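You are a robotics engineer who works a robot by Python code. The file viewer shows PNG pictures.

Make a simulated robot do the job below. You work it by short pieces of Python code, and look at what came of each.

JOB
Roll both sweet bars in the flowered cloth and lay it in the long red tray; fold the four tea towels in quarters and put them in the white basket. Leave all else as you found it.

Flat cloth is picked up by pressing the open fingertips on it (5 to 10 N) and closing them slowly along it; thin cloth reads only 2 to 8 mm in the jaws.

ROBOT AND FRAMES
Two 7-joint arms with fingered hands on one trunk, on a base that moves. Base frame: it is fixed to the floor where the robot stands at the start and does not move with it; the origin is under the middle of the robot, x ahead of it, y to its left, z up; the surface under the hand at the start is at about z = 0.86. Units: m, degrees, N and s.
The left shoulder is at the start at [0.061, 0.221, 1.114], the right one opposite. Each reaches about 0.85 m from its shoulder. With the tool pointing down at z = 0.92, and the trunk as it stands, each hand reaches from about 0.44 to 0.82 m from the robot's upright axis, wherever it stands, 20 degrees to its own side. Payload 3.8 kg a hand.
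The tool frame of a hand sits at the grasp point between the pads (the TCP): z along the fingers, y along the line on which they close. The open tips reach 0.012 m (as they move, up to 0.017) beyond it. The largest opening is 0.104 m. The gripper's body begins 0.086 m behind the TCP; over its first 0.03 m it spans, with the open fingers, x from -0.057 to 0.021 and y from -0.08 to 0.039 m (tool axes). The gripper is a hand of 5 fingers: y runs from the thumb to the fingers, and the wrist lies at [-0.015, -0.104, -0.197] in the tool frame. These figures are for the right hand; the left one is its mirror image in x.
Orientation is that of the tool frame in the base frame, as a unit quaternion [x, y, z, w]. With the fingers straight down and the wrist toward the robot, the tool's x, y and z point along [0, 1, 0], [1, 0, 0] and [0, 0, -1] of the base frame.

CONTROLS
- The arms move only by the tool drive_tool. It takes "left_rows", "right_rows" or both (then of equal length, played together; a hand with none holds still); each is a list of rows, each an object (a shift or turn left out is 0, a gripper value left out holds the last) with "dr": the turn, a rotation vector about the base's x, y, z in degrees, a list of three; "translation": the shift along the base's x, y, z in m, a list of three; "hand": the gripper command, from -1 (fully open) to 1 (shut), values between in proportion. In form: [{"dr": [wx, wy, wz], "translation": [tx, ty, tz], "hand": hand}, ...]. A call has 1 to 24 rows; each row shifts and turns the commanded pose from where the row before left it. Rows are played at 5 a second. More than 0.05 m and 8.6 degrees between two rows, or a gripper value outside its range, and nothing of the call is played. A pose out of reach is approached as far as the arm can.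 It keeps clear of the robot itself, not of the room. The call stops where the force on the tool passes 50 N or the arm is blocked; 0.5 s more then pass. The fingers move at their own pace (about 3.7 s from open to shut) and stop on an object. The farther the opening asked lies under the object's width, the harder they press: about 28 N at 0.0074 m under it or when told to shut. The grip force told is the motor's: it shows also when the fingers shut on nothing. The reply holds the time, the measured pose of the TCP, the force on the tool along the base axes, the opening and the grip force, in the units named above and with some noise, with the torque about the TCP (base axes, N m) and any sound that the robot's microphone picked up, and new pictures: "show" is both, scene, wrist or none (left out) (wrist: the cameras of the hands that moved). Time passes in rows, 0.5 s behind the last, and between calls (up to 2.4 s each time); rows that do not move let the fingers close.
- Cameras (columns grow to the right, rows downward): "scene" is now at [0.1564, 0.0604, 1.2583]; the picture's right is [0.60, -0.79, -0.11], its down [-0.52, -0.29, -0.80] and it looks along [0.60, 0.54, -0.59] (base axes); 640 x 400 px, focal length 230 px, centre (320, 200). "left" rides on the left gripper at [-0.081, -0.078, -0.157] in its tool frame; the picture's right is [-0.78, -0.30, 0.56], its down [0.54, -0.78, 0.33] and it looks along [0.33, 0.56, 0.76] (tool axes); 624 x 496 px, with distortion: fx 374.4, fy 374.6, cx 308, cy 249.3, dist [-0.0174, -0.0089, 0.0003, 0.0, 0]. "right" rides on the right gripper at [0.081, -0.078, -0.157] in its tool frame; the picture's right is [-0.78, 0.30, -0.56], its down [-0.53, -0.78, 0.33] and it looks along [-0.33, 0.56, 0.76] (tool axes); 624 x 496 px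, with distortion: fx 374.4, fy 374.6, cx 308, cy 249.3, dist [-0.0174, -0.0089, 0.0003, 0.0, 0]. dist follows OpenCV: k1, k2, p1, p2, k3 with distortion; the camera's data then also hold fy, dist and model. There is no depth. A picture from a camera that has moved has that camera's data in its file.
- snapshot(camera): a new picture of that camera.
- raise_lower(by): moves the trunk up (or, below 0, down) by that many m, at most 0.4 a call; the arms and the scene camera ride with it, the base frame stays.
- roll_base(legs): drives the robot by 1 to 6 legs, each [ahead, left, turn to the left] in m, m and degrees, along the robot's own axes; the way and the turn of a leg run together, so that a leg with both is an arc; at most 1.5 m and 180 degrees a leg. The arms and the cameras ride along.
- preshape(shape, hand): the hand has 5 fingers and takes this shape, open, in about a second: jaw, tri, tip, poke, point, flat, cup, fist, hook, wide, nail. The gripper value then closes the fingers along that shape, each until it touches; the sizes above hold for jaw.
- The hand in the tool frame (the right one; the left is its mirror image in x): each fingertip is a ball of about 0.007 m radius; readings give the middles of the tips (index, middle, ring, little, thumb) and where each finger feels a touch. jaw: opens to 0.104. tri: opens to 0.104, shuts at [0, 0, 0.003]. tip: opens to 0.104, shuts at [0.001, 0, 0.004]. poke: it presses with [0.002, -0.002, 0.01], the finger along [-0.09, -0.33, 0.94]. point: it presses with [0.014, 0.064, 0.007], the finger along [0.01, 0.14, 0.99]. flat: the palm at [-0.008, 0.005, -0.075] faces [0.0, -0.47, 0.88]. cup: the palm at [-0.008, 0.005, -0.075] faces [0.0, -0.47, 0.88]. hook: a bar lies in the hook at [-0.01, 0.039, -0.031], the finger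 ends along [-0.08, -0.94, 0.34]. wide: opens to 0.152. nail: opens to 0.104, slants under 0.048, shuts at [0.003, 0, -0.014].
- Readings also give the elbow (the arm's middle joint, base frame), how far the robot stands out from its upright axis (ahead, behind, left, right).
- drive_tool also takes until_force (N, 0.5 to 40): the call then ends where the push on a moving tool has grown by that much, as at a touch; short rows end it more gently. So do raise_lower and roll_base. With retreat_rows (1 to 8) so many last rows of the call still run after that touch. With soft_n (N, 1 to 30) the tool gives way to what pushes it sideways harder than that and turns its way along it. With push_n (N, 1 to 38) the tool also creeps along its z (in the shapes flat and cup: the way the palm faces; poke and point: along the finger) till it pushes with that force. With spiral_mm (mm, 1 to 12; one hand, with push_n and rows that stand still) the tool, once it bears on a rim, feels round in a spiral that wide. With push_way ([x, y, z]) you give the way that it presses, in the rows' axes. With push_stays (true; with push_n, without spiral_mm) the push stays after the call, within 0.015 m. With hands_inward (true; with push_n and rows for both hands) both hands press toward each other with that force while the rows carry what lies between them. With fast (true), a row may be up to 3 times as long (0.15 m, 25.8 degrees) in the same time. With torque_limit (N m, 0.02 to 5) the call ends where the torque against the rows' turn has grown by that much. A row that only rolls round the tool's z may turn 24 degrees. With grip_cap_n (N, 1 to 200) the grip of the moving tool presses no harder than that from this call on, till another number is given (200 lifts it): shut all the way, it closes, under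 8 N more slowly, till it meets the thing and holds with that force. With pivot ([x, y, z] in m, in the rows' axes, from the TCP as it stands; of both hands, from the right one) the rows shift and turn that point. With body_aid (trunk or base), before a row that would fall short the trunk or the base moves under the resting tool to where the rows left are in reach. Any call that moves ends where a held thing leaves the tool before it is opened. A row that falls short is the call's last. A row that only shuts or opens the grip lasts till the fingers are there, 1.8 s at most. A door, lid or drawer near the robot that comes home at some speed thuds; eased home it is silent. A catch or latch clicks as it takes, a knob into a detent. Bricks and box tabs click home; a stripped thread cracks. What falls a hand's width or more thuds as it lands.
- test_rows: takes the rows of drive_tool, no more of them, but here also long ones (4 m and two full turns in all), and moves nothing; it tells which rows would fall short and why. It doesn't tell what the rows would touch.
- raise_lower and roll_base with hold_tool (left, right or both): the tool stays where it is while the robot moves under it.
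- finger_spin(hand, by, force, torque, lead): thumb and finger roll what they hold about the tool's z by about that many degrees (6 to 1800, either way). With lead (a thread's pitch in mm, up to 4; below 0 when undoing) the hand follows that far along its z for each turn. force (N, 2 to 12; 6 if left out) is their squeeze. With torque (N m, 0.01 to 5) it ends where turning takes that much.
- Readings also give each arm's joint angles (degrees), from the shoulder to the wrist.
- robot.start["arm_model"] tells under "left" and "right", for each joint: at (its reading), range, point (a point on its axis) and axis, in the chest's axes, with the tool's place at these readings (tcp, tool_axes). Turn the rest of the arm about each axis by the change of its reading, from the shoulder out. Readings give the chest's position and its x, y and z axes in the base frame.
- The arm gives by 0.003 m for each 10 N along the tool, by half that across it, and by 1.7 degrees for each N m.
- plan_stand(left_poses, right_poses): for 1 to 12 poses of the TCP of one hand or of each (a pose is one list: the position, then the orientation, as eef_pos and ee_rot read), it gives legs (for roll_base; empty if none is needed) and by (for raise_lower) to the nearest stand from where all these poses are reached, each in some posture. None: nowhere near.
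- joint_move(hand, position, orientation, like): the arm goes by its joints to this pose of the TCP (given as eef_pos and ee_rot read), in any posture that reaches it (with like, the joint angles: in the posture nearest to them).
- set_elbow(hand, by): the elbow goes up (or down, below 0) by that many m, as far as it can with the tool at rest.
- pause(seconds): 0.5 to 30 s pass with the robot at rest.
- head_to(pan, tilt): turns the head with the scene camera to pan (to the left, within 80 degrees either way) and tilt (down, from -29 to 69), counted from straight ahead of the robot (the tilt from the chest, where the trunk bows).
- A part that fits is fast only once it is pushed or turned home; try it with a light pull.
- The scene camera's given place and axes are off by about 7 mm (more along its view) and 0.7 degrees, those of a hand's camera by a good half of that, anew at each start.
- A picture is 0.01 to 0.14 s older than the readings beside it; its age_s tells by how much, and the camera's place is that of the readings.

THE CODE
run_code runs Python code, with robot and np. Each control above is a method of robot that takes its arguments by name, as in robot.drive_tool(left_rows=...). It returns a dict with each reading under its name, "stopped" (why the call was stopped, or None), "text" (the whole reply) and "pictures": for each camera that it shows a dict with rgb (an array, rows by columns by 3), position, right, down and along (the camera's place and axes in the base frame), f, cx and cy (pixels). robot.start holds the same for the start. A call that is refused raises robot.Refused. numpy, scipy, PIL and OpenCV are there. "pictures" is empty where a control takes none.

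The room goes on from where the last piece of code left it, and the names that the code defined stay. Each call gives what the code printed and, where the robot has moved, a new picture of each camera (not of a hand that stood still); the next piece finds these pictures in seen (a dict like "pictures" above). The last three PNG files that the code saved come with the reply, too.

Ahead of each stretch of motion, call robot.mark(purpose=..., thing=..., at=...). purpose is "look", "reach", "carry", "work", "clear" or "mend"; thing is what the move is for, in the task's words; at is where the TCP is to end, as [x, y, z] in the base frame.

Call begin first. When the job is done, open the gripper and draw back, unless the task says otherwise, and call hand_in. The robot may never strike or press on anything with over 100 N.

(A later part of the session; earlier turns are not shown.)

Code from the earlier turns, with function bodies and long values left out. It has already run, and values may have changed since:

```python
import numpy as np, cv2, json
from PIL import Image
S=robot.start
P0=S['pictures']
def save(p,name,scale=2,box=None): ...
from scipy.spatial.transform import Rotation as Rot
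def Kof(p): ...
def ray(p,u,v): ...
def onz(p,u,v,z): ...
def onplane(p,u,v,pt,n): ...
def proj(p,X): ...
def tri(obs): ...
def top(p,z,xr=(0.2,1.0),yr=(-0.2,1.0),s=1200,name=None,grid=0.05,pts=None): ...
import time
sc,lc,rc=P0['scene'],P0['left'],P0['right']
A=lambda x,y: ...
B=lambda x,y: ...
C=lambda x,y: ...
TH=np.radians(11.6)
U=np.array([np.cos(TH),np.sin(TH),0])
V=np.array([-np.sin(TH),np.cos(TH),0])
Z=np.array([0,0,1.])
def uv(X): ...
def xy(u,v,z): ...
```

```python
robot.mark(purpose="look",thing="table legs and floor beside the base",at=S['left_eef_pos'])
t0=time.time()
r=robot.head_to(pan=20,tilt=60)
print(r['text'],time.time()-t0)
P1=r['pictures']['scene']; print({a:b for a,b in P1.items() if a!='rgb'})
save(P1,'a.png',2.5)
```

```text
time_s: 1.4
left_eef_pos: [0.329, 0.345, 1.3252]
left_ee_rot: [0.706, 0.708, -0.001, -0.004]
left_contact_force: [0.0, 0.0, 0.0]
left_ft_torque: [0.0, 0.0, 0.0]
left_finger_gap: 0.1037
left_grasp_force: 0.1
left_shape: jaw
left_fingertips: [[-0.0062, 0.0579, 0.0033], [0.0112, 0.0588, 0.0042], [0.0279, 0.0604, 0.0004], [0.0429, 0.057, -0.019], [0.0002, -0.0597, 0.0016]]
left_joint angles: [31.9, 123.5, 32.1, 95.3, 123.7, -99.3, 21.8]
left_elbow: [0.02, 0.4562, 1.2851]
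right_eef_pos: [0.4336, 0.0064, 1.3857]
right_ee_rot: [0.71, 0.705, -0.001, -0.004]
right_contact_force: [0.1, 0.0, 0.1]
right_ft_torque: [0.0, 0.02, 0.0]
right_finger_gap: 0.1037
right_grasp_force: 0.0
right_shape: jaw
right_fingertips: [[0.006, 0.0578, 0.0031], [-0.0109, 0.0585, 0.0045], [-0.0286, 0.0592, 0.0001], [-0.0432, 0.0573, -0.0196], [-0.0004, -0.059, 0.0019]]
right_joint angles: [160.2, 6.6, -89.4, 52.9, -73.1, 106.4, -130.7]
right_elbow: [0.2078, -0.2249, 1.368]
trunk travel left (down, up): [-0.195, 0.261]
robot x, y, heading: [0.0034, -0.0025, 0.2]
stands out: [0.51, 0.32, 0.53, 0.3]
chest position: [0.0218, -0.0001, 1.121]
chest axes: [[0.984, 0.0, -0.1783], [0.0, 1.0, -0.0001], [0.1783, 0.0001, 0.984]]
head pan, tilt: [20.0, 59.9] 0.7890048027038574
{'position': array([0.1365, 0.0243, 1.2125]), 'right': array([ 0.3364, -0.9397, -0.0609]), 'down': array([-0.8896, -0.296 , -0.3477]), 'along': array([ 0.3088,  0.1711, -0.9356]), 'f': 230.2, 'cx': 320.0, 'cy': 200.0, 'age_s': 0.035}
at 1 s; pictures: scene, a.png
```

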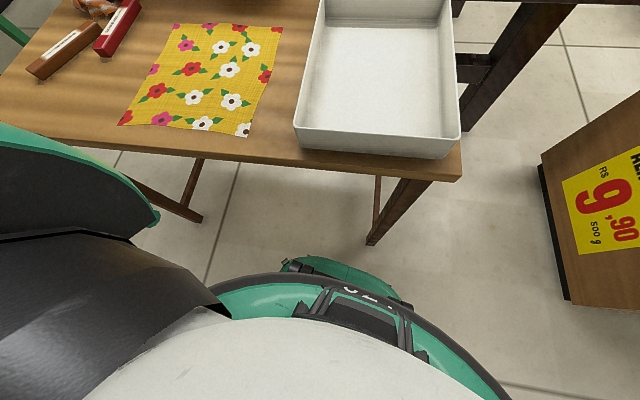

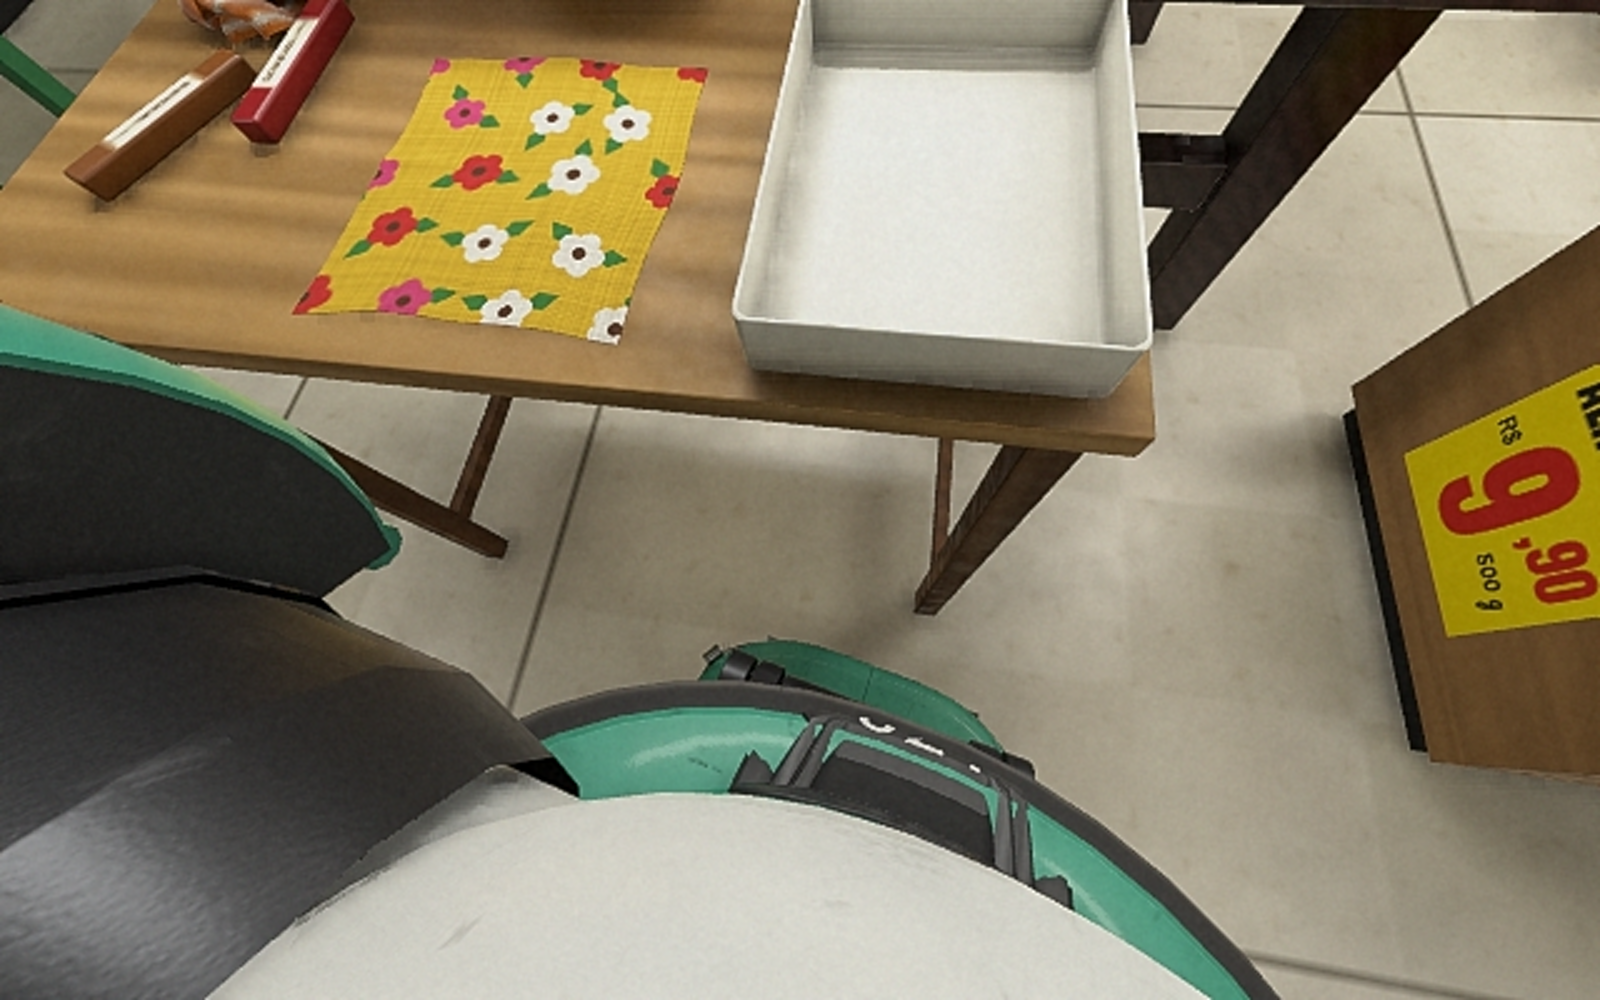

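```python
for n,(a,b) in dict(legL=(200,222),legR=(370,245),shelf=(567,300),shelf2=(538,166)).items():
    X=onz(P1,a,b,0); print(n,X,uv(X))
AM=S['arm_model']
def fk(side,q):
    m=AM[side]; R=np.eye(3); t=np.zeros(3); pts=[];axs=[]
    for i in range(7):
        a=np.array(m['axis'][i]);a=a/np.linalg.norm(a);p=np.array(m['point'][i])
        pts.append(R@p+t);axs.append(R@a)
        Ri=Rot.from_rotvec(a*np.radians(q[i]-m['at'][i])).as_matrix()
        t=t+R@(p-Ri@p); R=R@Ri
    return R@np.array(m['tcp'])+t, R@np.array(m['tool_axes']).T, np.array(pts),np.array(axs)
for s in ('left','right'):
    p,R,pts,axs=fk(s,np.zeros(7)); print(s,p,'\n',R,'\n',pts,'\n',axs)
    p,R,pts,axs=fk(s,AM[s]['at']); print('wrist in tool',R.T@(pts[5]-p),R.T@(pts[6]-p),R.T@axs[6])
R0=np.array([[0,1,0],[1,0,0],[0,0,-1.]]).T
def ori(yaw=0,pitch=0,roll=0,table=True):
    # yaw about z (left +), pitch>0: fingers point away from the robot, roll about the heading axis
    return Rot.from_euler('z',yaw+(np.degrees(TH) if table else 0),degrees=True).as_matrix()@Rot.from_euler('y',-pitch,degrees=True).as_matrix()@Rot.from_euler('x',roll,degrees=True).as_matrix()@R0
def pose(u,v,z,yaw=0,pitch=0,roll=0):
    return list(xy(u,v,z))+list(Rot.from_matrix(ori(yaw,pitch,roll)).as_quat())
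r=robot.plan_stand(left_poses=[pose(.40,.45,.86,-30),pose(.66,.45,.86,-30),pose(.6,.68,.86,-30)],right_poses=[pose(.40,.25,.86,30),pose(.66,.25,.86,30)])
print(r['text'])
r=robot.plan_stand(left_poses=[pose(.93,.45,1.26,-20,30)],right_poses=[pose(.93,.23,1.26,20,30)])
print(r['text'])
r=robot.plan_stand(left_poses=[pose(.93,.45,1.26,0,0)],right_poses=[pose(.93,.23,1.26,0,0)])
print(r['text'])
```

```text
legL [0.1992 0.8429 0.    ] [0.3646 0.7856 0.    ]
legR [ 0.3845 -0.0841  0.    ] [ 0.3597 -0.1597  0.    ]
shelf [ 0.4347 -0.9922  0.    ] [ 0.2263 -1.0593  0.    ]
shelf2 [ 1.1132 -0.8447  0.    ] [ 0.9206 -1.0513  0.    ]
left [ 0.0047  0.2061 -0.84  ] 
 [[ 0.      0.7987 -0.6018]
 [ 1.      0.      0.0001]
 [ 0.0001 -0.6018 -0.7987]] 
 [[ 0.0398  0.152   0.0002]
 [ 0.0398  0.221   0.0003]
 [ 0.0398  0.221  -0.0873]
 [ 0.0694  0.221  -0.2917]
 [ 0.0399  0.221  -0.3967]
 [ 0.0399  0.221  -0.6197]
 [ 0.0399  0.2211 -0.6747]] 
 [[ 0.     -1.     -0.0001]
 [ 1.      0.0001  0.0002]
 [-0.0001 -0.0001  1.    ]
 [ 0.     -1.     -0.0001]
 [-0.0001 -0.0001  1.    ]
 [-0.     -1.     -0.0001]
 [-0.0002 -0.0001  1.    ]]
wrist in tool [ 0.015  -0.1044 -0.1972] [ 0.015  -0.0713 -0.1533] [ 0.     -0.6019 -0.7986]
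right [ 0.0047 -0.2062 -0.8402] 
 [[-0.0001  0.7988 -0.6015]
 [ 1.      0.0002  0.    ]
 [ 0.0002 -0.6015 -0.7988]] 
 [[ 0.0398 -0.1522  0.0002]
 [ 0.0398 -0.2212  0.0002]
 [ 0.0398 -0.2212 -0.0874]
 [ 0.0694 -0.2211 -0.2918]
 [ 0.0399 -0.2212 -0.3969]
 [ 0.0399 -0.2212 -0.6198]
 [ 0.0399 -0.2212 -0.6749]] 
 [[ 0.     -1.     -0.0001]
 [-1.      0.0001 -0.0002]
 [ 0.0002  0.0001 -1.    ]
 [ 0.     -1.     -0.0001]
 [ 0.0002  0.0001 -1.    ]
 [ 0.0001 -1.     -0.0001]
 [ 0.0003  0.0001 -1.    ]]
wrist in tool [-0.0149 -0.1045 -0.1972] [-0.0149 -0.0713 -0.1533] [-0.0001  0.6018  0.7986]
legs: [[0.075, 0.225, 0.0], [0.0, 0.0, 15.0]]
by: 0.1
legs: [[0.15, 0.45, 0.0]]
by: 0.0
legs: None
by: None
at 1 s; pictures: scene
```

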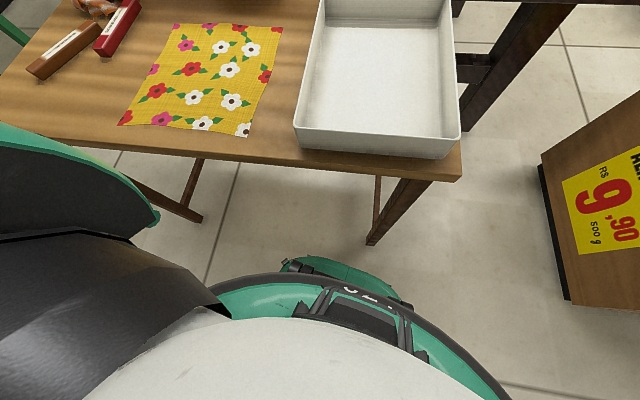

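```python
from scipy.optimize import least_squares
LIM=np.array(AM['left']['range'])
_pre={}
for s in ('left','right'):
    p,R,pts,axs=fk(s,np.zeros(7)); _pre[s]=(p,R,pts,axs)
def rod(a,t):
    c,s_=np.cos(t),np.sin(t);K=np.array([[0,-a[2],a[1]],[a[2],0,-a[0]],[-a[1],a[0],0]]);return np.eye(3)+s_*K+(1-c)*K@K
def fk2(side,q):
    p0,R0_,P,Ax=_pre[side];R=np.eye(3);t=np.zeros(3);pts=np.zeros((7,3));axs=np.zeros((7,3))
    for i in range(7):
        pts[i]=R@P[i]+t;axs[i]=R@Ax[i];Ri=rod(Ax[i],np.radians(q[i]));t=t+R@(P[i]-Ri@P[i]);R=R@Ri
    return R@p0+t,R@R0_,pts,axs
MID=LIM.mean(1);HALF=(LIM[:,1]-LIM[:,0])/2
def ik(side,p,R,q0,it=60,w=0.3):
    q=np.array(q0,float)
    for k in range(it):
        pp,RR,pts,axs=fk2(side,q)
        e=np.r_[p-pp,0.3*Rot.from_matrix(R@RR.T).as_rotvec()]
        J=np.r_[np.cross(axs,pp-pts).T,0.3*axs.T]
        Jp=J.T@np.linalg.inv(J@J.T+1e-4*np.eye(6))
        x=(q-MID)/HALF; g=-np.sign(x)*np.abs(x)**5*w*(k<it-10)
        dq=Jp@e+(np.eye(7)-np.linalg.pinv(J)@J)@g
        dq*=min(1,0.3/np.abs(dq).max())
        q=np.clip(q+np.degrees(dq),LIM[:,0]+1,LIM[:,1]-1)
    pp,RR,pts,axs=fk2(side,q)
    return q,np.linalg.norm(p-pp)+0.2*np.linalg.norm(Rot.from_matrix(R@RR.T).as_rotvec()),pts
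def chestT(bu,bv,bh,h,pitch=10.3,cx=0.0185):
    Rz=Rot.from_euler('z',np.degrees(TH)+bh,degrees=True).as_matrix()
    return xy(bu,bv,1.121+h)+Rz@np.array([cx,0,0]),Rz@Rot.from_euler('y',pitch,degrees=True).as_matrix()
def tryp(side,T,u,v,z,yaw=0,pitch=0,roll=0,q0=(20,40,0,90,90,-60,0)):
    c,Rc=T; q,e,pts=ik(side,Rc.T@(xy(u,v,z)-c),Rc.T@ori(yaw,pitch,roll),q0)
    print(side[0],(u,v,z,yaw,pitch,roll),np.round(q),'err %.3f'%e,'elbow',np.round(uv(Rc@pts[3]+c),2))
    return q
T=chestT(0.02,0.38,0,0.13)
for a in [(.39,.43,.86,-30),(.39,.43,.86,0),(.39,.43,.86,-90),(.69,.43,.86,-30),(.69,.43,.86,-90),(.67,.61,.87,-90),(.58,.70,.87,-110),(.56,.34,.87,0),(.88,.39,.88,0,25),(.88,.39,.88,0,40),(.93,.45,1.26,0,45),(.93,.45,1.26,-20,53)]:
    tryp('left',T,*a)
for a in [(.39,.26,.86,30),(.39,.26,.86,90),(.69,.26,.86,30),(.69,.26,.86,90),(.93,.23,1.26,20,53)]:
    tryp('right',T,*a); tryp('right',T,*a,q0=(20,40,0,90,-90,60,-170))
```

```text
l (0.39, 0.43, 0.86, -30, 0, 0) [ 16.  38. -45. 131.  13. -71.  29.] err 0.000 elbow [0.12 0.76 1.  ]
l (0.39, 0.43, 0.86, 0, 0, 0) [  3.  17. -40. 129. -17. -85.  42.] err 0.000 elbow [0.06 0.67 0.96]
l (0.39, 0.43, 0.86, -90, 0, 0) [ 37.  44. -52. 115.  71. -65. -40.] err 0.000 elbow [0.19 0.79 1.05]
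l (0.69, 0.43, 0.86, -30, 0, 0) [ 63.  15. -55.  58.  46. -52.   3.] err 0.000 elbow [0.32 0.65 1.08]
l (0.69, 0.43, 0.86, -90, 0, 0) [ 82.  -5. -42.   3.  77. -72. -94.] err 0.043 elbow [0.36 0.55 1.17]
l (0.67, 0.61, 0.87, -90, 0, 0) [  81.   12.  -39.    7.   78.  -84. -105.] err 0.022 elbow [0.36 0.65 1.17]
l (0.58, 0.7, 0.87, -110, 0, 0) [  73.   34.  -58.   34.   98.  -96. -116.] err 0.000 elbow [0.31 0.74 1.14]
l (0.56, 0.34, 0.87, 0, 0, 0) [ 52.  11. -62.  89.   9. -81.  61.] err 0.000 elbow [0.28 0.63 1.04]
l (0.88, 0.39, 0.88, 0, 25, 0) [ 67. -18.  20.  23. -48. -19.  26.] err 0.084 elbow [0.33 0.52 1.11]
l (0.88, 0.39, 0.88, 0, 40, 0) [  75.  -10.  -27.    4. -101.  -20.  124.] err 0.137 elbow [0.35 0.54 1.15]
l (0.93, 0.45, 1.26, 0, 45, 0) [106. -11. -58.   3.  13. -20.  45.] err 0.043 elbow [0.36 0.52 1.29]
l (0.93, 0.45, 1.26, -20, 53, 0) [101.  -5. -35.   6. 100. -13. -64.] err 0.045 elbow [0.37 0.56 1.27]
r (0.39, 0.26, 0.86, 30, 0, 0) [  7.  49. -33. 134.  23. -63.  25.] err 0.000 elbow [ 0.09 -0.05  1.04]
r (0.39, 0.26, 0.86, 30, 0, 0) [  48.   66.  -76.  134. -157.   53. -129.] err 0.000 elbow [ 0.17 -0.1   1.13]
r (0.39, 0.26, 0.86, 90, 0, 0) [ 29.  53. -41. 117.  79. -65. -50.] err 0.000 elbow [ 0.16 -0.06  1.07]
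r (0.39, 0.26, 0.86, 90, 0, 0) [  53.   59.  -68.  114.  -92.   54. -171.] err 0.237 elbow [ 0.2  -0.08  1.12]
r (0.69, 0.26, 0.86, 30, 0, 0) [ 60.  22. -48.  62.  50. -53.  -5.] err 0.000 elbow [0.3  0.07 1.08]
r (0.69, 0.26, 0.86, 30, 0, 0) [  87.   29. -102.   62.  -98.   32. -171.] err 0.002 elbow [0.34 0.04 1.18]
r (0.69, 0.26, 0.86, 90, 0, 0) [ 82.   1. -41.   4.  77. -77. -99.] err 0.038 elbow [0.36 0.17 1.17]
r (0.69, 0.26, 0.86, 90, 0, 0) [  79.    5.  -48.   12.  -94.   74. -171.] err 0.435 elbow [0.36 0.15 1.16]
r (0.93, 0.23, 1.26, 20, 53, 0) [ 97.   2. -25.  15.  89. -20. -63.] err 0.064 elbow [0.37 0.16 1.25]
r (0.93, 0.23, 1.26, 20, 53, 0) [  99.    5.  -30.   12.  -85.   20. -171.] err 0.305 elbow [0.37 0.15 1.26]
at 1 s; pictures: none, as the robot has not moved
```

```python
Lp=[pose(.39,.43,.86,-40),pose(.69,.43,.86,-40),pose(.67,.61,.87,-90),pose(.58,.70,.87,-110),pose(.56,.343,.87,0),pose(.88,.39,.88,0,25)]
Rp=[pose(.39,.26,.86,40),pose(.69,.26,.86,40)]
r=robot.plan_stand(left_poses=Lp,right_poses=Rp);print(r['text'])
r=robot.plan_stand(left_poses=Lp[:5],right_poses=Rp);print(r['text'])
for bu,bv,h in [(0.08,0.38,0.1),(0.11,0.38,0.1),(0.11,0.38,0.15)]:
    print(bu,bv,h);T=chestT(bu,bv,0,h)
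    for a in [(.39,.43,.86,-40),(.39,.43,.92,-40),(.69,.43,.86,-40),(.67,.61,.87,-90),(.58,.70,.87,-110),(.56,.34,.87,0),(.88,.39,.88,0,25),(.93,.45,1.26,-20,45)]:
        tryp('left',T,*a)
    for a in [(.39,.26,.86,40),(.69,.26,.86,40),(.88,.39,.88,0,25)]: tryp('right',T,*a)
```

```text
legs: None
by: None
legs: [[-0.075, 0.525, 0.0]]
by: -0.1
0.08 0.38 0.1
l (0.39, 0.43, 0.86, -40, 0, 0) [ 12.  45. -46. 143.  17. -72.  25.] err 0.000 elbow [0.17 0.79 0.99]
l (0.39, 0.43, 0.92, -40, 0, 0) [ 32.  52. -54. 143.  28. -78.  36.] err 0.067 elbow [0.23 0.82 1.04]
l (0.69, 0.43, 0.86, -40, 0, 0) [ 58.  25. -53.  79.  50. -59.  -0.] err 0.000 elbow [0.35 0.7  1.04]
l (0.67, 0.61, 0.87, -90, 0, 0) [ 67.  35. -51.  55.  95. -82. -82.] err 0.000 elbow [0.36 0.75 1.09]
l (0.58, 0.7, 0.87, -110, 0, 0) [  65.   53.  -59.   68.  107.  -91. -102.] err 0.000 elbow [0.31 0.82 1.11]
l (0.56, 0.34, 0.87, 0, 0, 0) [ 46.  13. -61. 104.   5. -92.  62.] err 0.000 elbow [0.32 0.64 0.99]
l (0.88, 0.39, 0.88, 0, 25, 0) [ 71. -15. -15.  18. -37. -26.  50.] err 0.013 elbow [0.4  0.52 1.1 ]
l (0.93, 0.45, 1.26, -20, 45, 0) [ 99.   7. -46.  34.  54. -29.  -3.] err 0.000 elbow [0.43 0.61 1.23]
r (0.39, 0.26, 0.86, 40, 0, 0) [ -2.  60. -27. 143.  28. -59.  21.] err 0.033 elbow [ 0.13 -0.09  1.05]
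r (0.69, 0.26, 0.86, 40, 0, 0) [ 54.  32. -47.  82.  55. -59.  -8.] err 0.000 elbow [0.33 0.02 1.04]
r (0.88, 0.39, 0.88, 0, 25, 0) [ 70. -18.  -4.  20. -47. -27.  47.] err 0.028 elbow [0.39 0.25 1.1 ]
0.11 0.38 0.1
l (0.39, 0.43, 0.86, -40, 0, 0) [  5.  45. -45. 143.  12. -72.  25.] err 0.042 elbow [0.17 0.79 0.99]
l (0.39, 0.43, 0.92, -40, 0, 0) [ 23.  53. -51. 143.  22. -80.  36.] err 0.130 elbow [0.23 0.82 1.03]
l (0.69, 0.43, 0.86, -40, 0, 0) [ 54.  28. -52.  88.  47. -61.   4.] err 0.000 elbow [0.37 0.72 1.03]
l (0.67, 0.61, 0.87, -90, 0, 0) [ 62.  42. -50.  67.  96. -80. -78.] err 0.000 elbow [0.36 0.78 1.08]
l (0.58, 0.7, 0.87, -110, 0, 0) [ 59.  59. -55.  77. 108. -89. -99.] err 0.000 elbow [0.31 0.84 1.11]
l (0.56, 0.34, 0.87, 0, 0, 0) [ 38.  11. -57. 110.  -2. -95.  58.] err 0.000 elbow [0.32 0.63 0.96]
l (0.88, 0.39, 0.88, 0, 25, 0) [ 69.  -1. -60.  40.  -6. -39.  64.] err 0.000 elbow [0.42 0.57 1.07]
l (0.93, 0.45, 1.26, -20, 45, 0) [ 92.  14. -45.  53.  43. -35.  11.] err 0.000 elbow [0.46 0.65 1.19]
r (0.39, 0.26, 0.86, 40, 0, 0) [-12.  65. -24. 143.  23. -57.  26.] err 0.093 elbow [ 0.14 -0.1   1.08]
r (0.69, 0.26, 0.86, 40, 0, 0) [ 50.  36. -46.  91.  53. -60.  -4.] err 0.000 elbow [0.34 0.01 1.03]
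r (0.88, 0.39, 0.88, 0, 25, 0) [ 71.  -5. -63.  34.  -5. -38.  67.] err 0.000 elbow [0.43 0.21 1.08]
0.11 0.38 0.15
l (0.39, 0.43, 0.86, -40, 0, 0) [ -3.  42. -43. 139.   7. -64.  20.] err 0.000 elbow [0.14 0.78 1.03]
l (0.39, 0.43, 0.92, -40, 0, 0) [  7.  46. -46. 143.  13. -74.  26.] err 0.058 elbow [0.18 0.8  1.05]
l (0.69, 0.43, 0.86, -40, 0, 0) [ 49.  25. -51.  83.  44. -56.  -0.] err 0.000 elbow [0.35 0.7  1.06]
l (0.67, 0.61, 0.87, -90, 0, 0) [ 58.  37. -47.  61.  92. -79. -83.] err 0.000 elbow [0.36 0.76 1.11]
l (0.58, 0.7, 0.87, -110, 0, 0) [  54.   55.  -53.   72.  104.  -87. -104.] err 0.000 elbow [0.31 0.83 1.14]
l (0.56, 0.34, 0.87, 0, 0, 0) [ 30.  10. -55. 105.  -9. -87.  55.] err 0.000 elbow [0.28 0.63 1.  ]
l (0.88, 0.39, 0.88, 0, 25, 0) [ 69. -10. -55.  18. -19. -27.  72.] err 0.000 elbow [0.42 0.52 1.13]
l (0.93, 0.45, 1.26, -20, 45, 0) [ 85.  15. -44.  57.  39. -32.  13.] err 0.000 elbow [0.45 0.66 1.21]
r (0.39, 0.26, 0.86, 40, 0, 0) [-14.  57. -28. 142.  17. -52.  19.] err 0.000 elbow [ 0.12 -0.08  1.1 ]
r (0.69, 0.26, 0.86, 40, 0, 0) [ 45.  32. -44.  85.  50. -56.  -9.] err 0.000 elbow [0.33 0.02 1.06]
r (0.88, 0.39, 0.88, 0, 25, 0) [ 68. -16. -29.  16. -41. -25.  67.] err 0.008 elbow [0.41 0.25 1.14]
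at 1 s; pictures: scene
```

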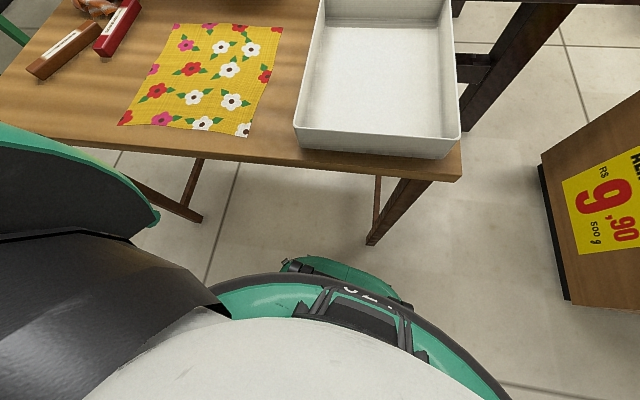

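```python
robot.mark(purpose="look",thing="floor to the left and the side table",at=S['left_eef_pos'])
r=robot.head_to(pan=72,tilt=25)
P2=r['pictures']['scene']; print({a:b for a,b in P2.items() if a!='rgb'})
save(P2,'a.png',2.5)
save(P2,'b.png',6,(220,60,480,230))
```

```text
{'position': array([0.111 , 0.0948, 1.2717]), 'right': array([ 0.9357, -0.3095, -0.1695]), 'down': array([-0.2902, -0.4017, -0.8686]), 'along': array([ 0.2008,  0.8619, -0.4656]), 'f': 230.2, 'cx': 320.0, 'cy': 200.0, 'age_s': 0.039}
at 3 s; pictures: scene, a.png, b.png
```

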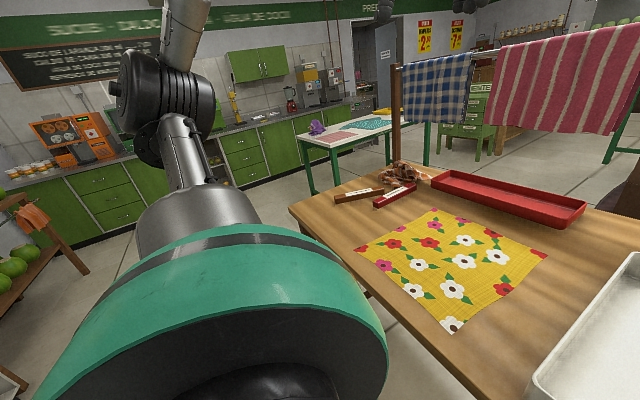

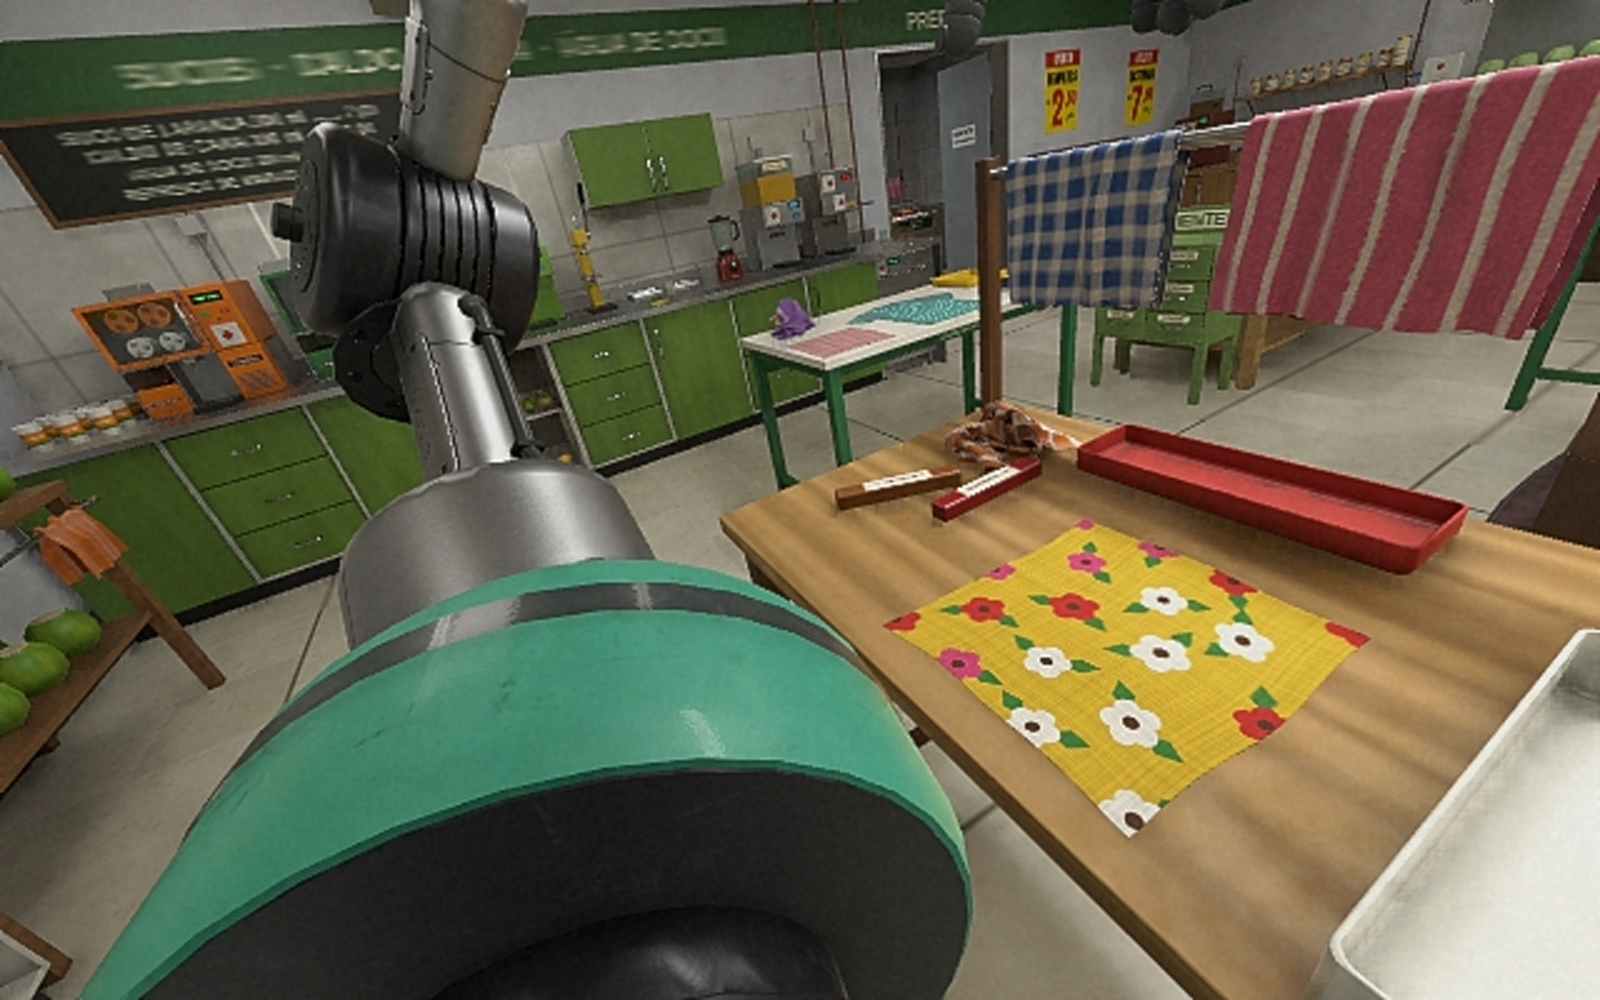

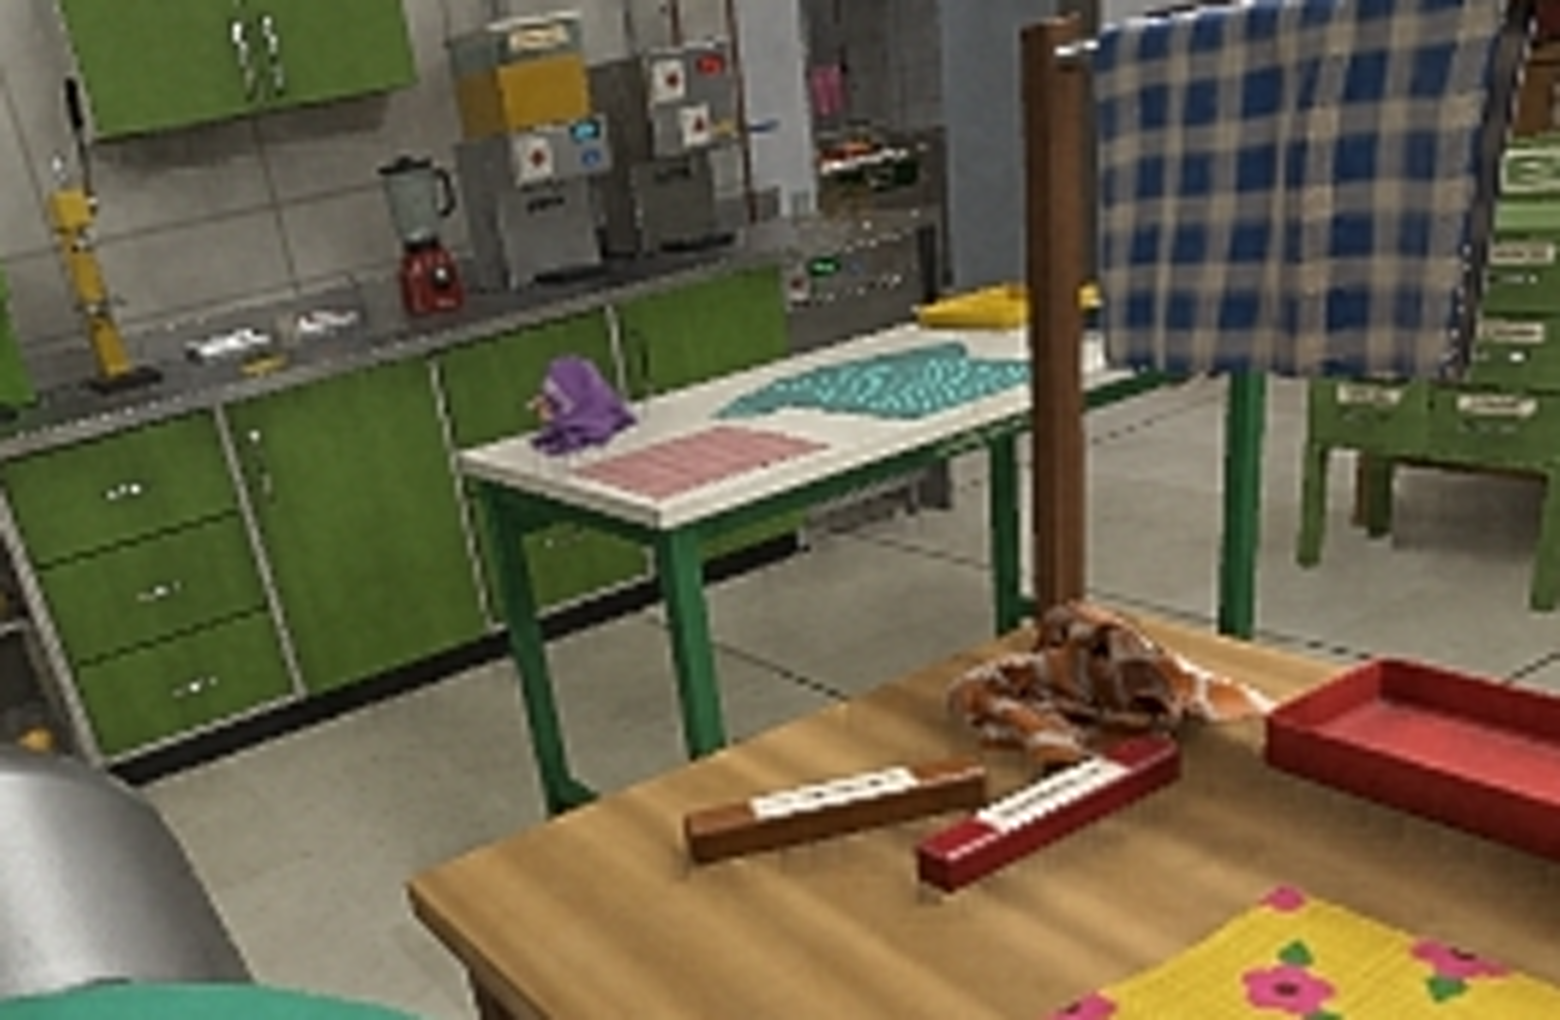

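```python
for a,b in [(86,274),(22,390)]: print(onz(P2,a,b,0),onz(P2,a,b,0.4))
ST={}
def upd(r):
    ST.update({k:v for k,v in r.items() if k not in('pictures',)}); return r
upd(S)
def brief(r,sides=('left','right')):
    upd(r); out='t=%.1f stopped=%s base=%s chest=%s'%(r['time_s'],r['stopped'],np.round(np.r_[uv(np.r_[r['robot x, y, heading'][:2],0])[:2],r['robot x, y, heading'][2]-np.degrees(TH)],3),np.round(uv(np.array(r['chest position'])),3))
    for s in sides:
        F=np.array(r[s+'_contact_force'])
        out+='\n %s uvz=%s ypr=%s F=%s gap=%.4f g=%.1f q=%s'%(s[0],uv(np.array(r[s+'_eef_pos'])),np.round(ypr(r[s+'_ee_rot']),1),np.round(uv(F),1),r[s+'_finger_gap'],r[s+'_grasp_force'],np.round(r[s+'_joint angles']).astype(int))
    std=('time_s','left_eef','left_ee_','left_contact_force:','left_ft','left_finger_gap','left_grasp','left_shape','left_fingertips:','left_joint','left_elbow','right_eef','right_ee_','right_contact_force:','right_ft','right_finger_gap','right_grasp','right_shape','right_fingertips:','right_joint','right_elbow','trunk travel','robot x','stands out','chest ','head pan')
    for l in r['text'].split('\n'):
        if not l.startswith(std): out+='\n  # '+l
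    print(out); return r
def ypr(q):
    M=Rot.from_euler('z',-TH).as_matrix()@Rot.from_quat(q).as_matrix()@R0.T
    y,p,ro=Rot.from_matrix(M).as_euler('ZYX',degrees=True); return np.array([y,-p,ro])
def leg_to(u,v,hd):
    x,y,h=ST['robot x, y, heading']; d=xy(u,v,0)[:2]-np.array([x,y]); dh=np.degrees(TH)+hd-h
    a=np.radians(h+dh/2); c,s=np.cos(a),np.sin(a); k=1/np.sinc(np.radians(dh)/2/np.pi)
    return [float(k*(c*d[0]+s*d[1])),float(k*(-s*d[0]+c*d[1])),float(dh)]
leg=leg_to(0.06,0.39,0);print(leg)
robot.mark(purpose="reach",thing="sweet bars",at=list(xy(0.39,0.735,1.425)))
t0=time.time()
r=brief(robot.roll_base(legs=[leg]));Pa=r['pictures']['scene']
r=brief(robot.raise_lower(by=0.1));print(r['chest axes'],r['trunk travel left (down, up)'],r['stands out'])
r=robot.head_to(pan=5,tilt=40);upd(r)
P3=r['pictures']['scene']; print({a:b for a,b in P3.items() if a!='rgb'},time.time()-t0)
def topuv(p,z,ur=(0.3,1.0),vr=(-0.2,0.9),s=1300,name=None,grid=0.05,pts=None,alpha=0.25):
    H=int((ur[1]-ur[0])*s);W=int((vr[1]-vr[0])*s)
    us=ur[1]-(np.arange(H))/s; vs=vr[1]-(np.arange(W))/s
    uu,vv=np.meshgrid(us,vs,indexing='ij')
    G=uu[...,None]*U+vv[...,None]*V+z*Z
    m=proj(p,G).astype(np.float32)
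    im=cv2.remap(np.asarray(p['rgb']),m[...,0],m[...,1],cv2.INTER_CUBIC)
    if grid:
        ov=im.copy()
        xs=np.arange(np.ceil(ur[0]/grid-1e-6)*grid,ur[1],grid);ys=np.arange(np.ceil(vr[0]/grid-1e-6)*grid,vr[1],grid)
        for x in xs: r_=int(round((ur[1]-x)*s)); cv2.line(ov,(0,r_),(W,r_),(0,255,255),1)
        for y in ys: c=int(round((vr[1]-y)*s)); cv2.line(ov,(c,0),(c,H),(0,255,255),1)
        im=cv2.addWeighted(im,1-alpha,ov,alpha,0)
        for x in xs: r_=int(round((ur[1]-x)*s)); cv2.putText(im,'%.2f'%x,(2,r_-2),0,0.45,(0,255,255),1)
        for y in ys: c=int(round((vr[1]-y)*s)); cv2.putText(im,'%.2f'%y,(c+2,12),0,0.45,(0,255,255),1)
    if pts is not None:
        for q in pts: cv2.circle(im,(int((vr[1]-q[1])*s),int((ur[1]-q[0])*s)),4,(255,0,255),1)
    if name: Image.fromarray(im).save(name)
    return im
save(P3,'a.png',2.5); topuv(P3,0.85,name='b.png')
```

```text
[-1.7629  2.4213  0.    ] [-1.1735  1.6895  0.4   ]
[-1.5396  1.3241  0.    ] [-1.0204  0.9375  0.4   ]
[0.017873090698392796, 0.3975224992182237, 11.4]
t=6.5 stopped=None base=[ 0.063  0.399 -0.5  ] chest=[0.083 0.399 1.121]
 l uvz=[0.3937 0.7407 1.3251] ypr=[-0.6 -0.5  0.2] F=[ 0.1 -0.   0.1] gap=0.1037 g=0.1 q=[ 32 124  32  95 124 -99  22]
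 r uvz=[0.4945 0.401  1.3857] ypr=[-1.1 -0.4  0.3] F=[ 0.  -0.4 -0.3] gap=0.1037 g=0.1 q=[ 160    7  -90   53  -73  106 -131]
t=8.3 stopped=None base=[ 0.063  0.399 -0.5  ] chest=[0.052 0.4   1.224]
 l uvz=[0.395  0.7414 1.4235] ypr=[-0.6 -0.7  0.2] F=[0.1 0.2 0.2] gap=0.1037 g=0.0 q=[ 20 124  34  94 122 -96  21]
 r uvz=[0.4964 0.4009 1.4846] ypr=[-1.  -0.6 -0. ] F=[-0.  -0.6  0.1] gap=0.1037 g=0.1 q=[ 146    4  -80   47  -86  109 -134]
[[0.9793, 0.1896, -0.0708], [-0.1901, 0.9818, -0.0001], [0.0695, 0.0136, 0.9975]] [-0.295, 0.161] [0.51, 0.34, 0.53, 0.34]
{'position': array([0.0963, 0.4348, 1.3536]), 'right': array([ 0.2755, -0.9613, -0.0061]), 'down': array([-0.6696, -0.1873, -0.7187]), 'along': array([ 0.6897,  0.202 , -0.6953]), 'f': 230.2, 'cx': 320.0, 'cy': 200.0, 'age_s': 0.047} 3.7290329933166504
at 10 s; pictures: scene, right, left, a.png, b.png
```

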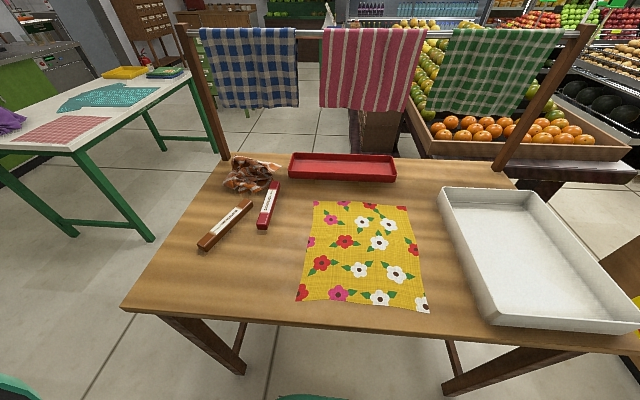

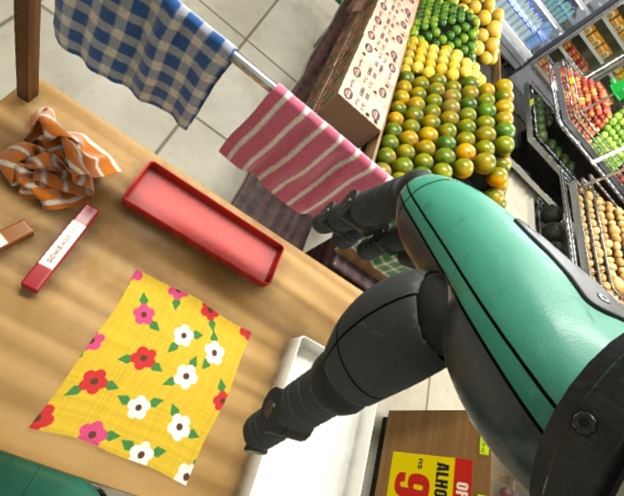

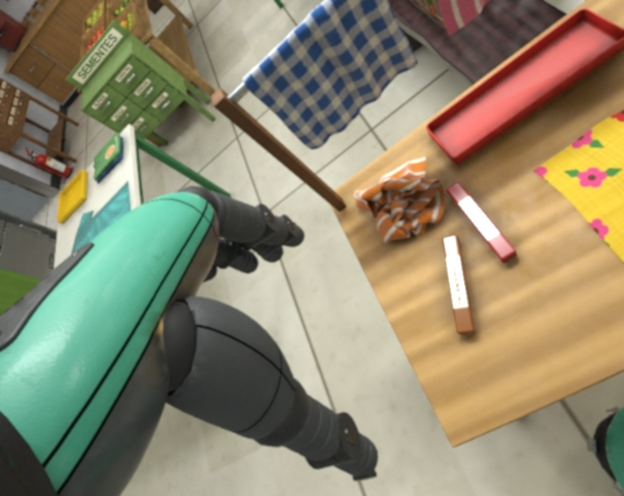

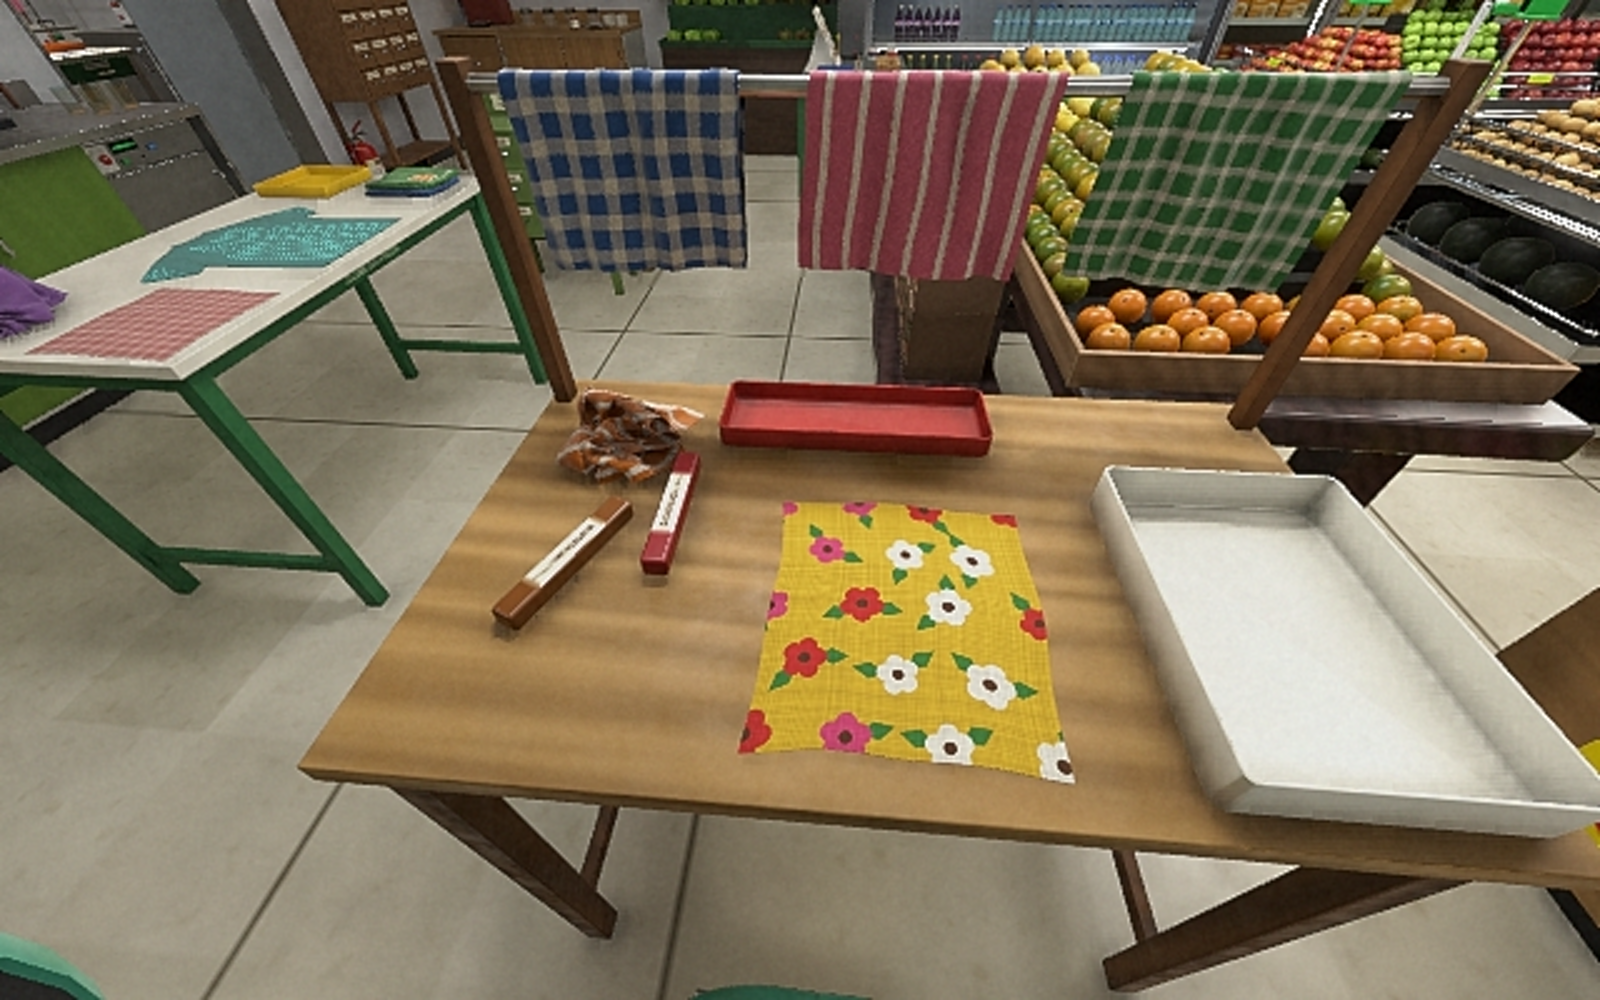

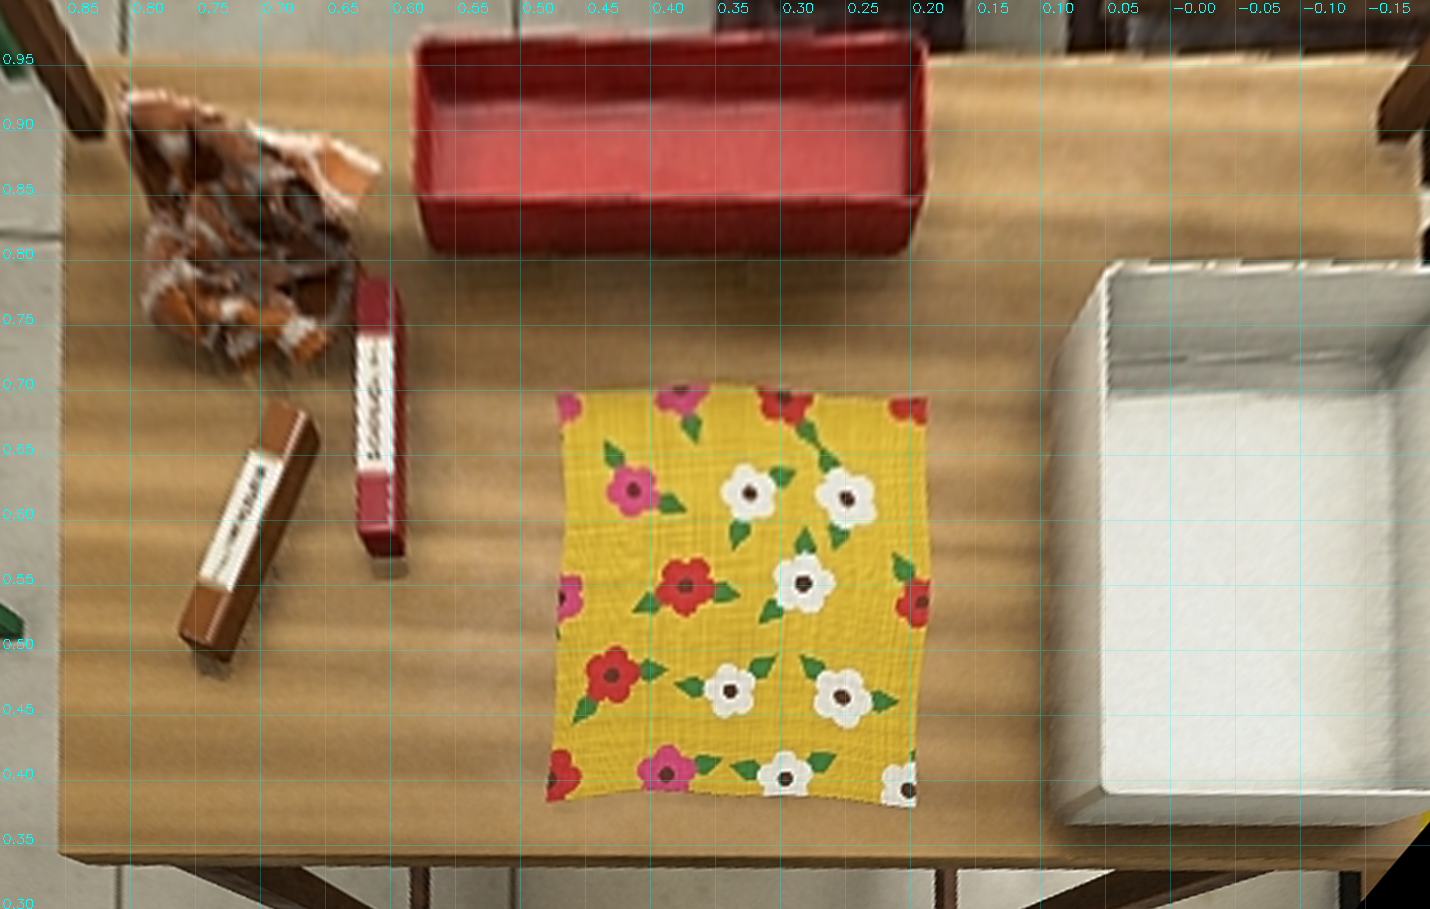

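```python
R1,L1=seen['right'],seen['left']
fl=np.array([[.623,.413],[.621,.323],[.617,.249],[.550,.373],[.552,.283],[.481,.430],[.469,.339],[.464,.253],[.405,.388],[.402,.297]])
views={'P0':(sc,'scene'),'P1':(P1,'scene'),'P2':(P2,'scene'),'P3':(P3,'scene'),'L0':(lc,'left'),'R1':(R1,'right'),'L1':(L1,'left'),'R0':(rc,'right')}
obs=[];tiles=[]
for n,(p,c) in views.items():
    im=topuv(p,0.852,(0.35,0.72),(0.17,0.5),1000,grid=0); g=cv2.GaussianBlur(im[...,0].astype(np.float32),(0,0),2)
    resp=cv2.GaussianBlur(im[...,0].astype(np.float32),(0,0),7)-cv2.GaussianBlur(im[...,0].astype(np.float32),(0,0),3)
    for i,f in enumerate(fl):
        px=proj(p,xy(f[0],f[1],.852)); 
        if not(5<px[0]<p['rgb'].shape[1]-5 and 5<px[1]<p['rgb'].shape[0]-5): continue
        r0,c0=int((.72-f[0])*1000),int((.5-f[1])*1000); w=17
        sub=resp[r0-w:r0+w+1,c0-w:c0+w+1]; a,b=np.unravel_index(sub.argmax(),sub.shape); a+=r0-w;b+=c0-w
        s3=resp[a-3:a+4,b-3:b+4]; s3=np.maximum(s3-s3.max()*.6,0); aa=a+(s3.sum(1)@np.arange(-3,4))/s3.sum(); bb=b+(s3.sum(0)@np.arange(-3,4))/s3.sum()
        obs.append((n,i,proj(p,xy(.72-aa/1000,.5-bb/1000,.852))))
        cv2.circle(im,(int(bb),int(aa)),9,(0,0,255),1)
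    cv2.putText(im,n,(5,20),0,.7,(0,255,255),2);tiles.append(im)
Image.fromarray(np.vstack([np.hstack(tiles[:4]),np.hstack(tiles[4:])])).save('a.png')
save(R1,'b.png',4,(0,70,300,310)); save(L1,'c.png',4,(320,0,624,460))
```

```text
at 10 s; pictures: a.png, b.png, c.png
```

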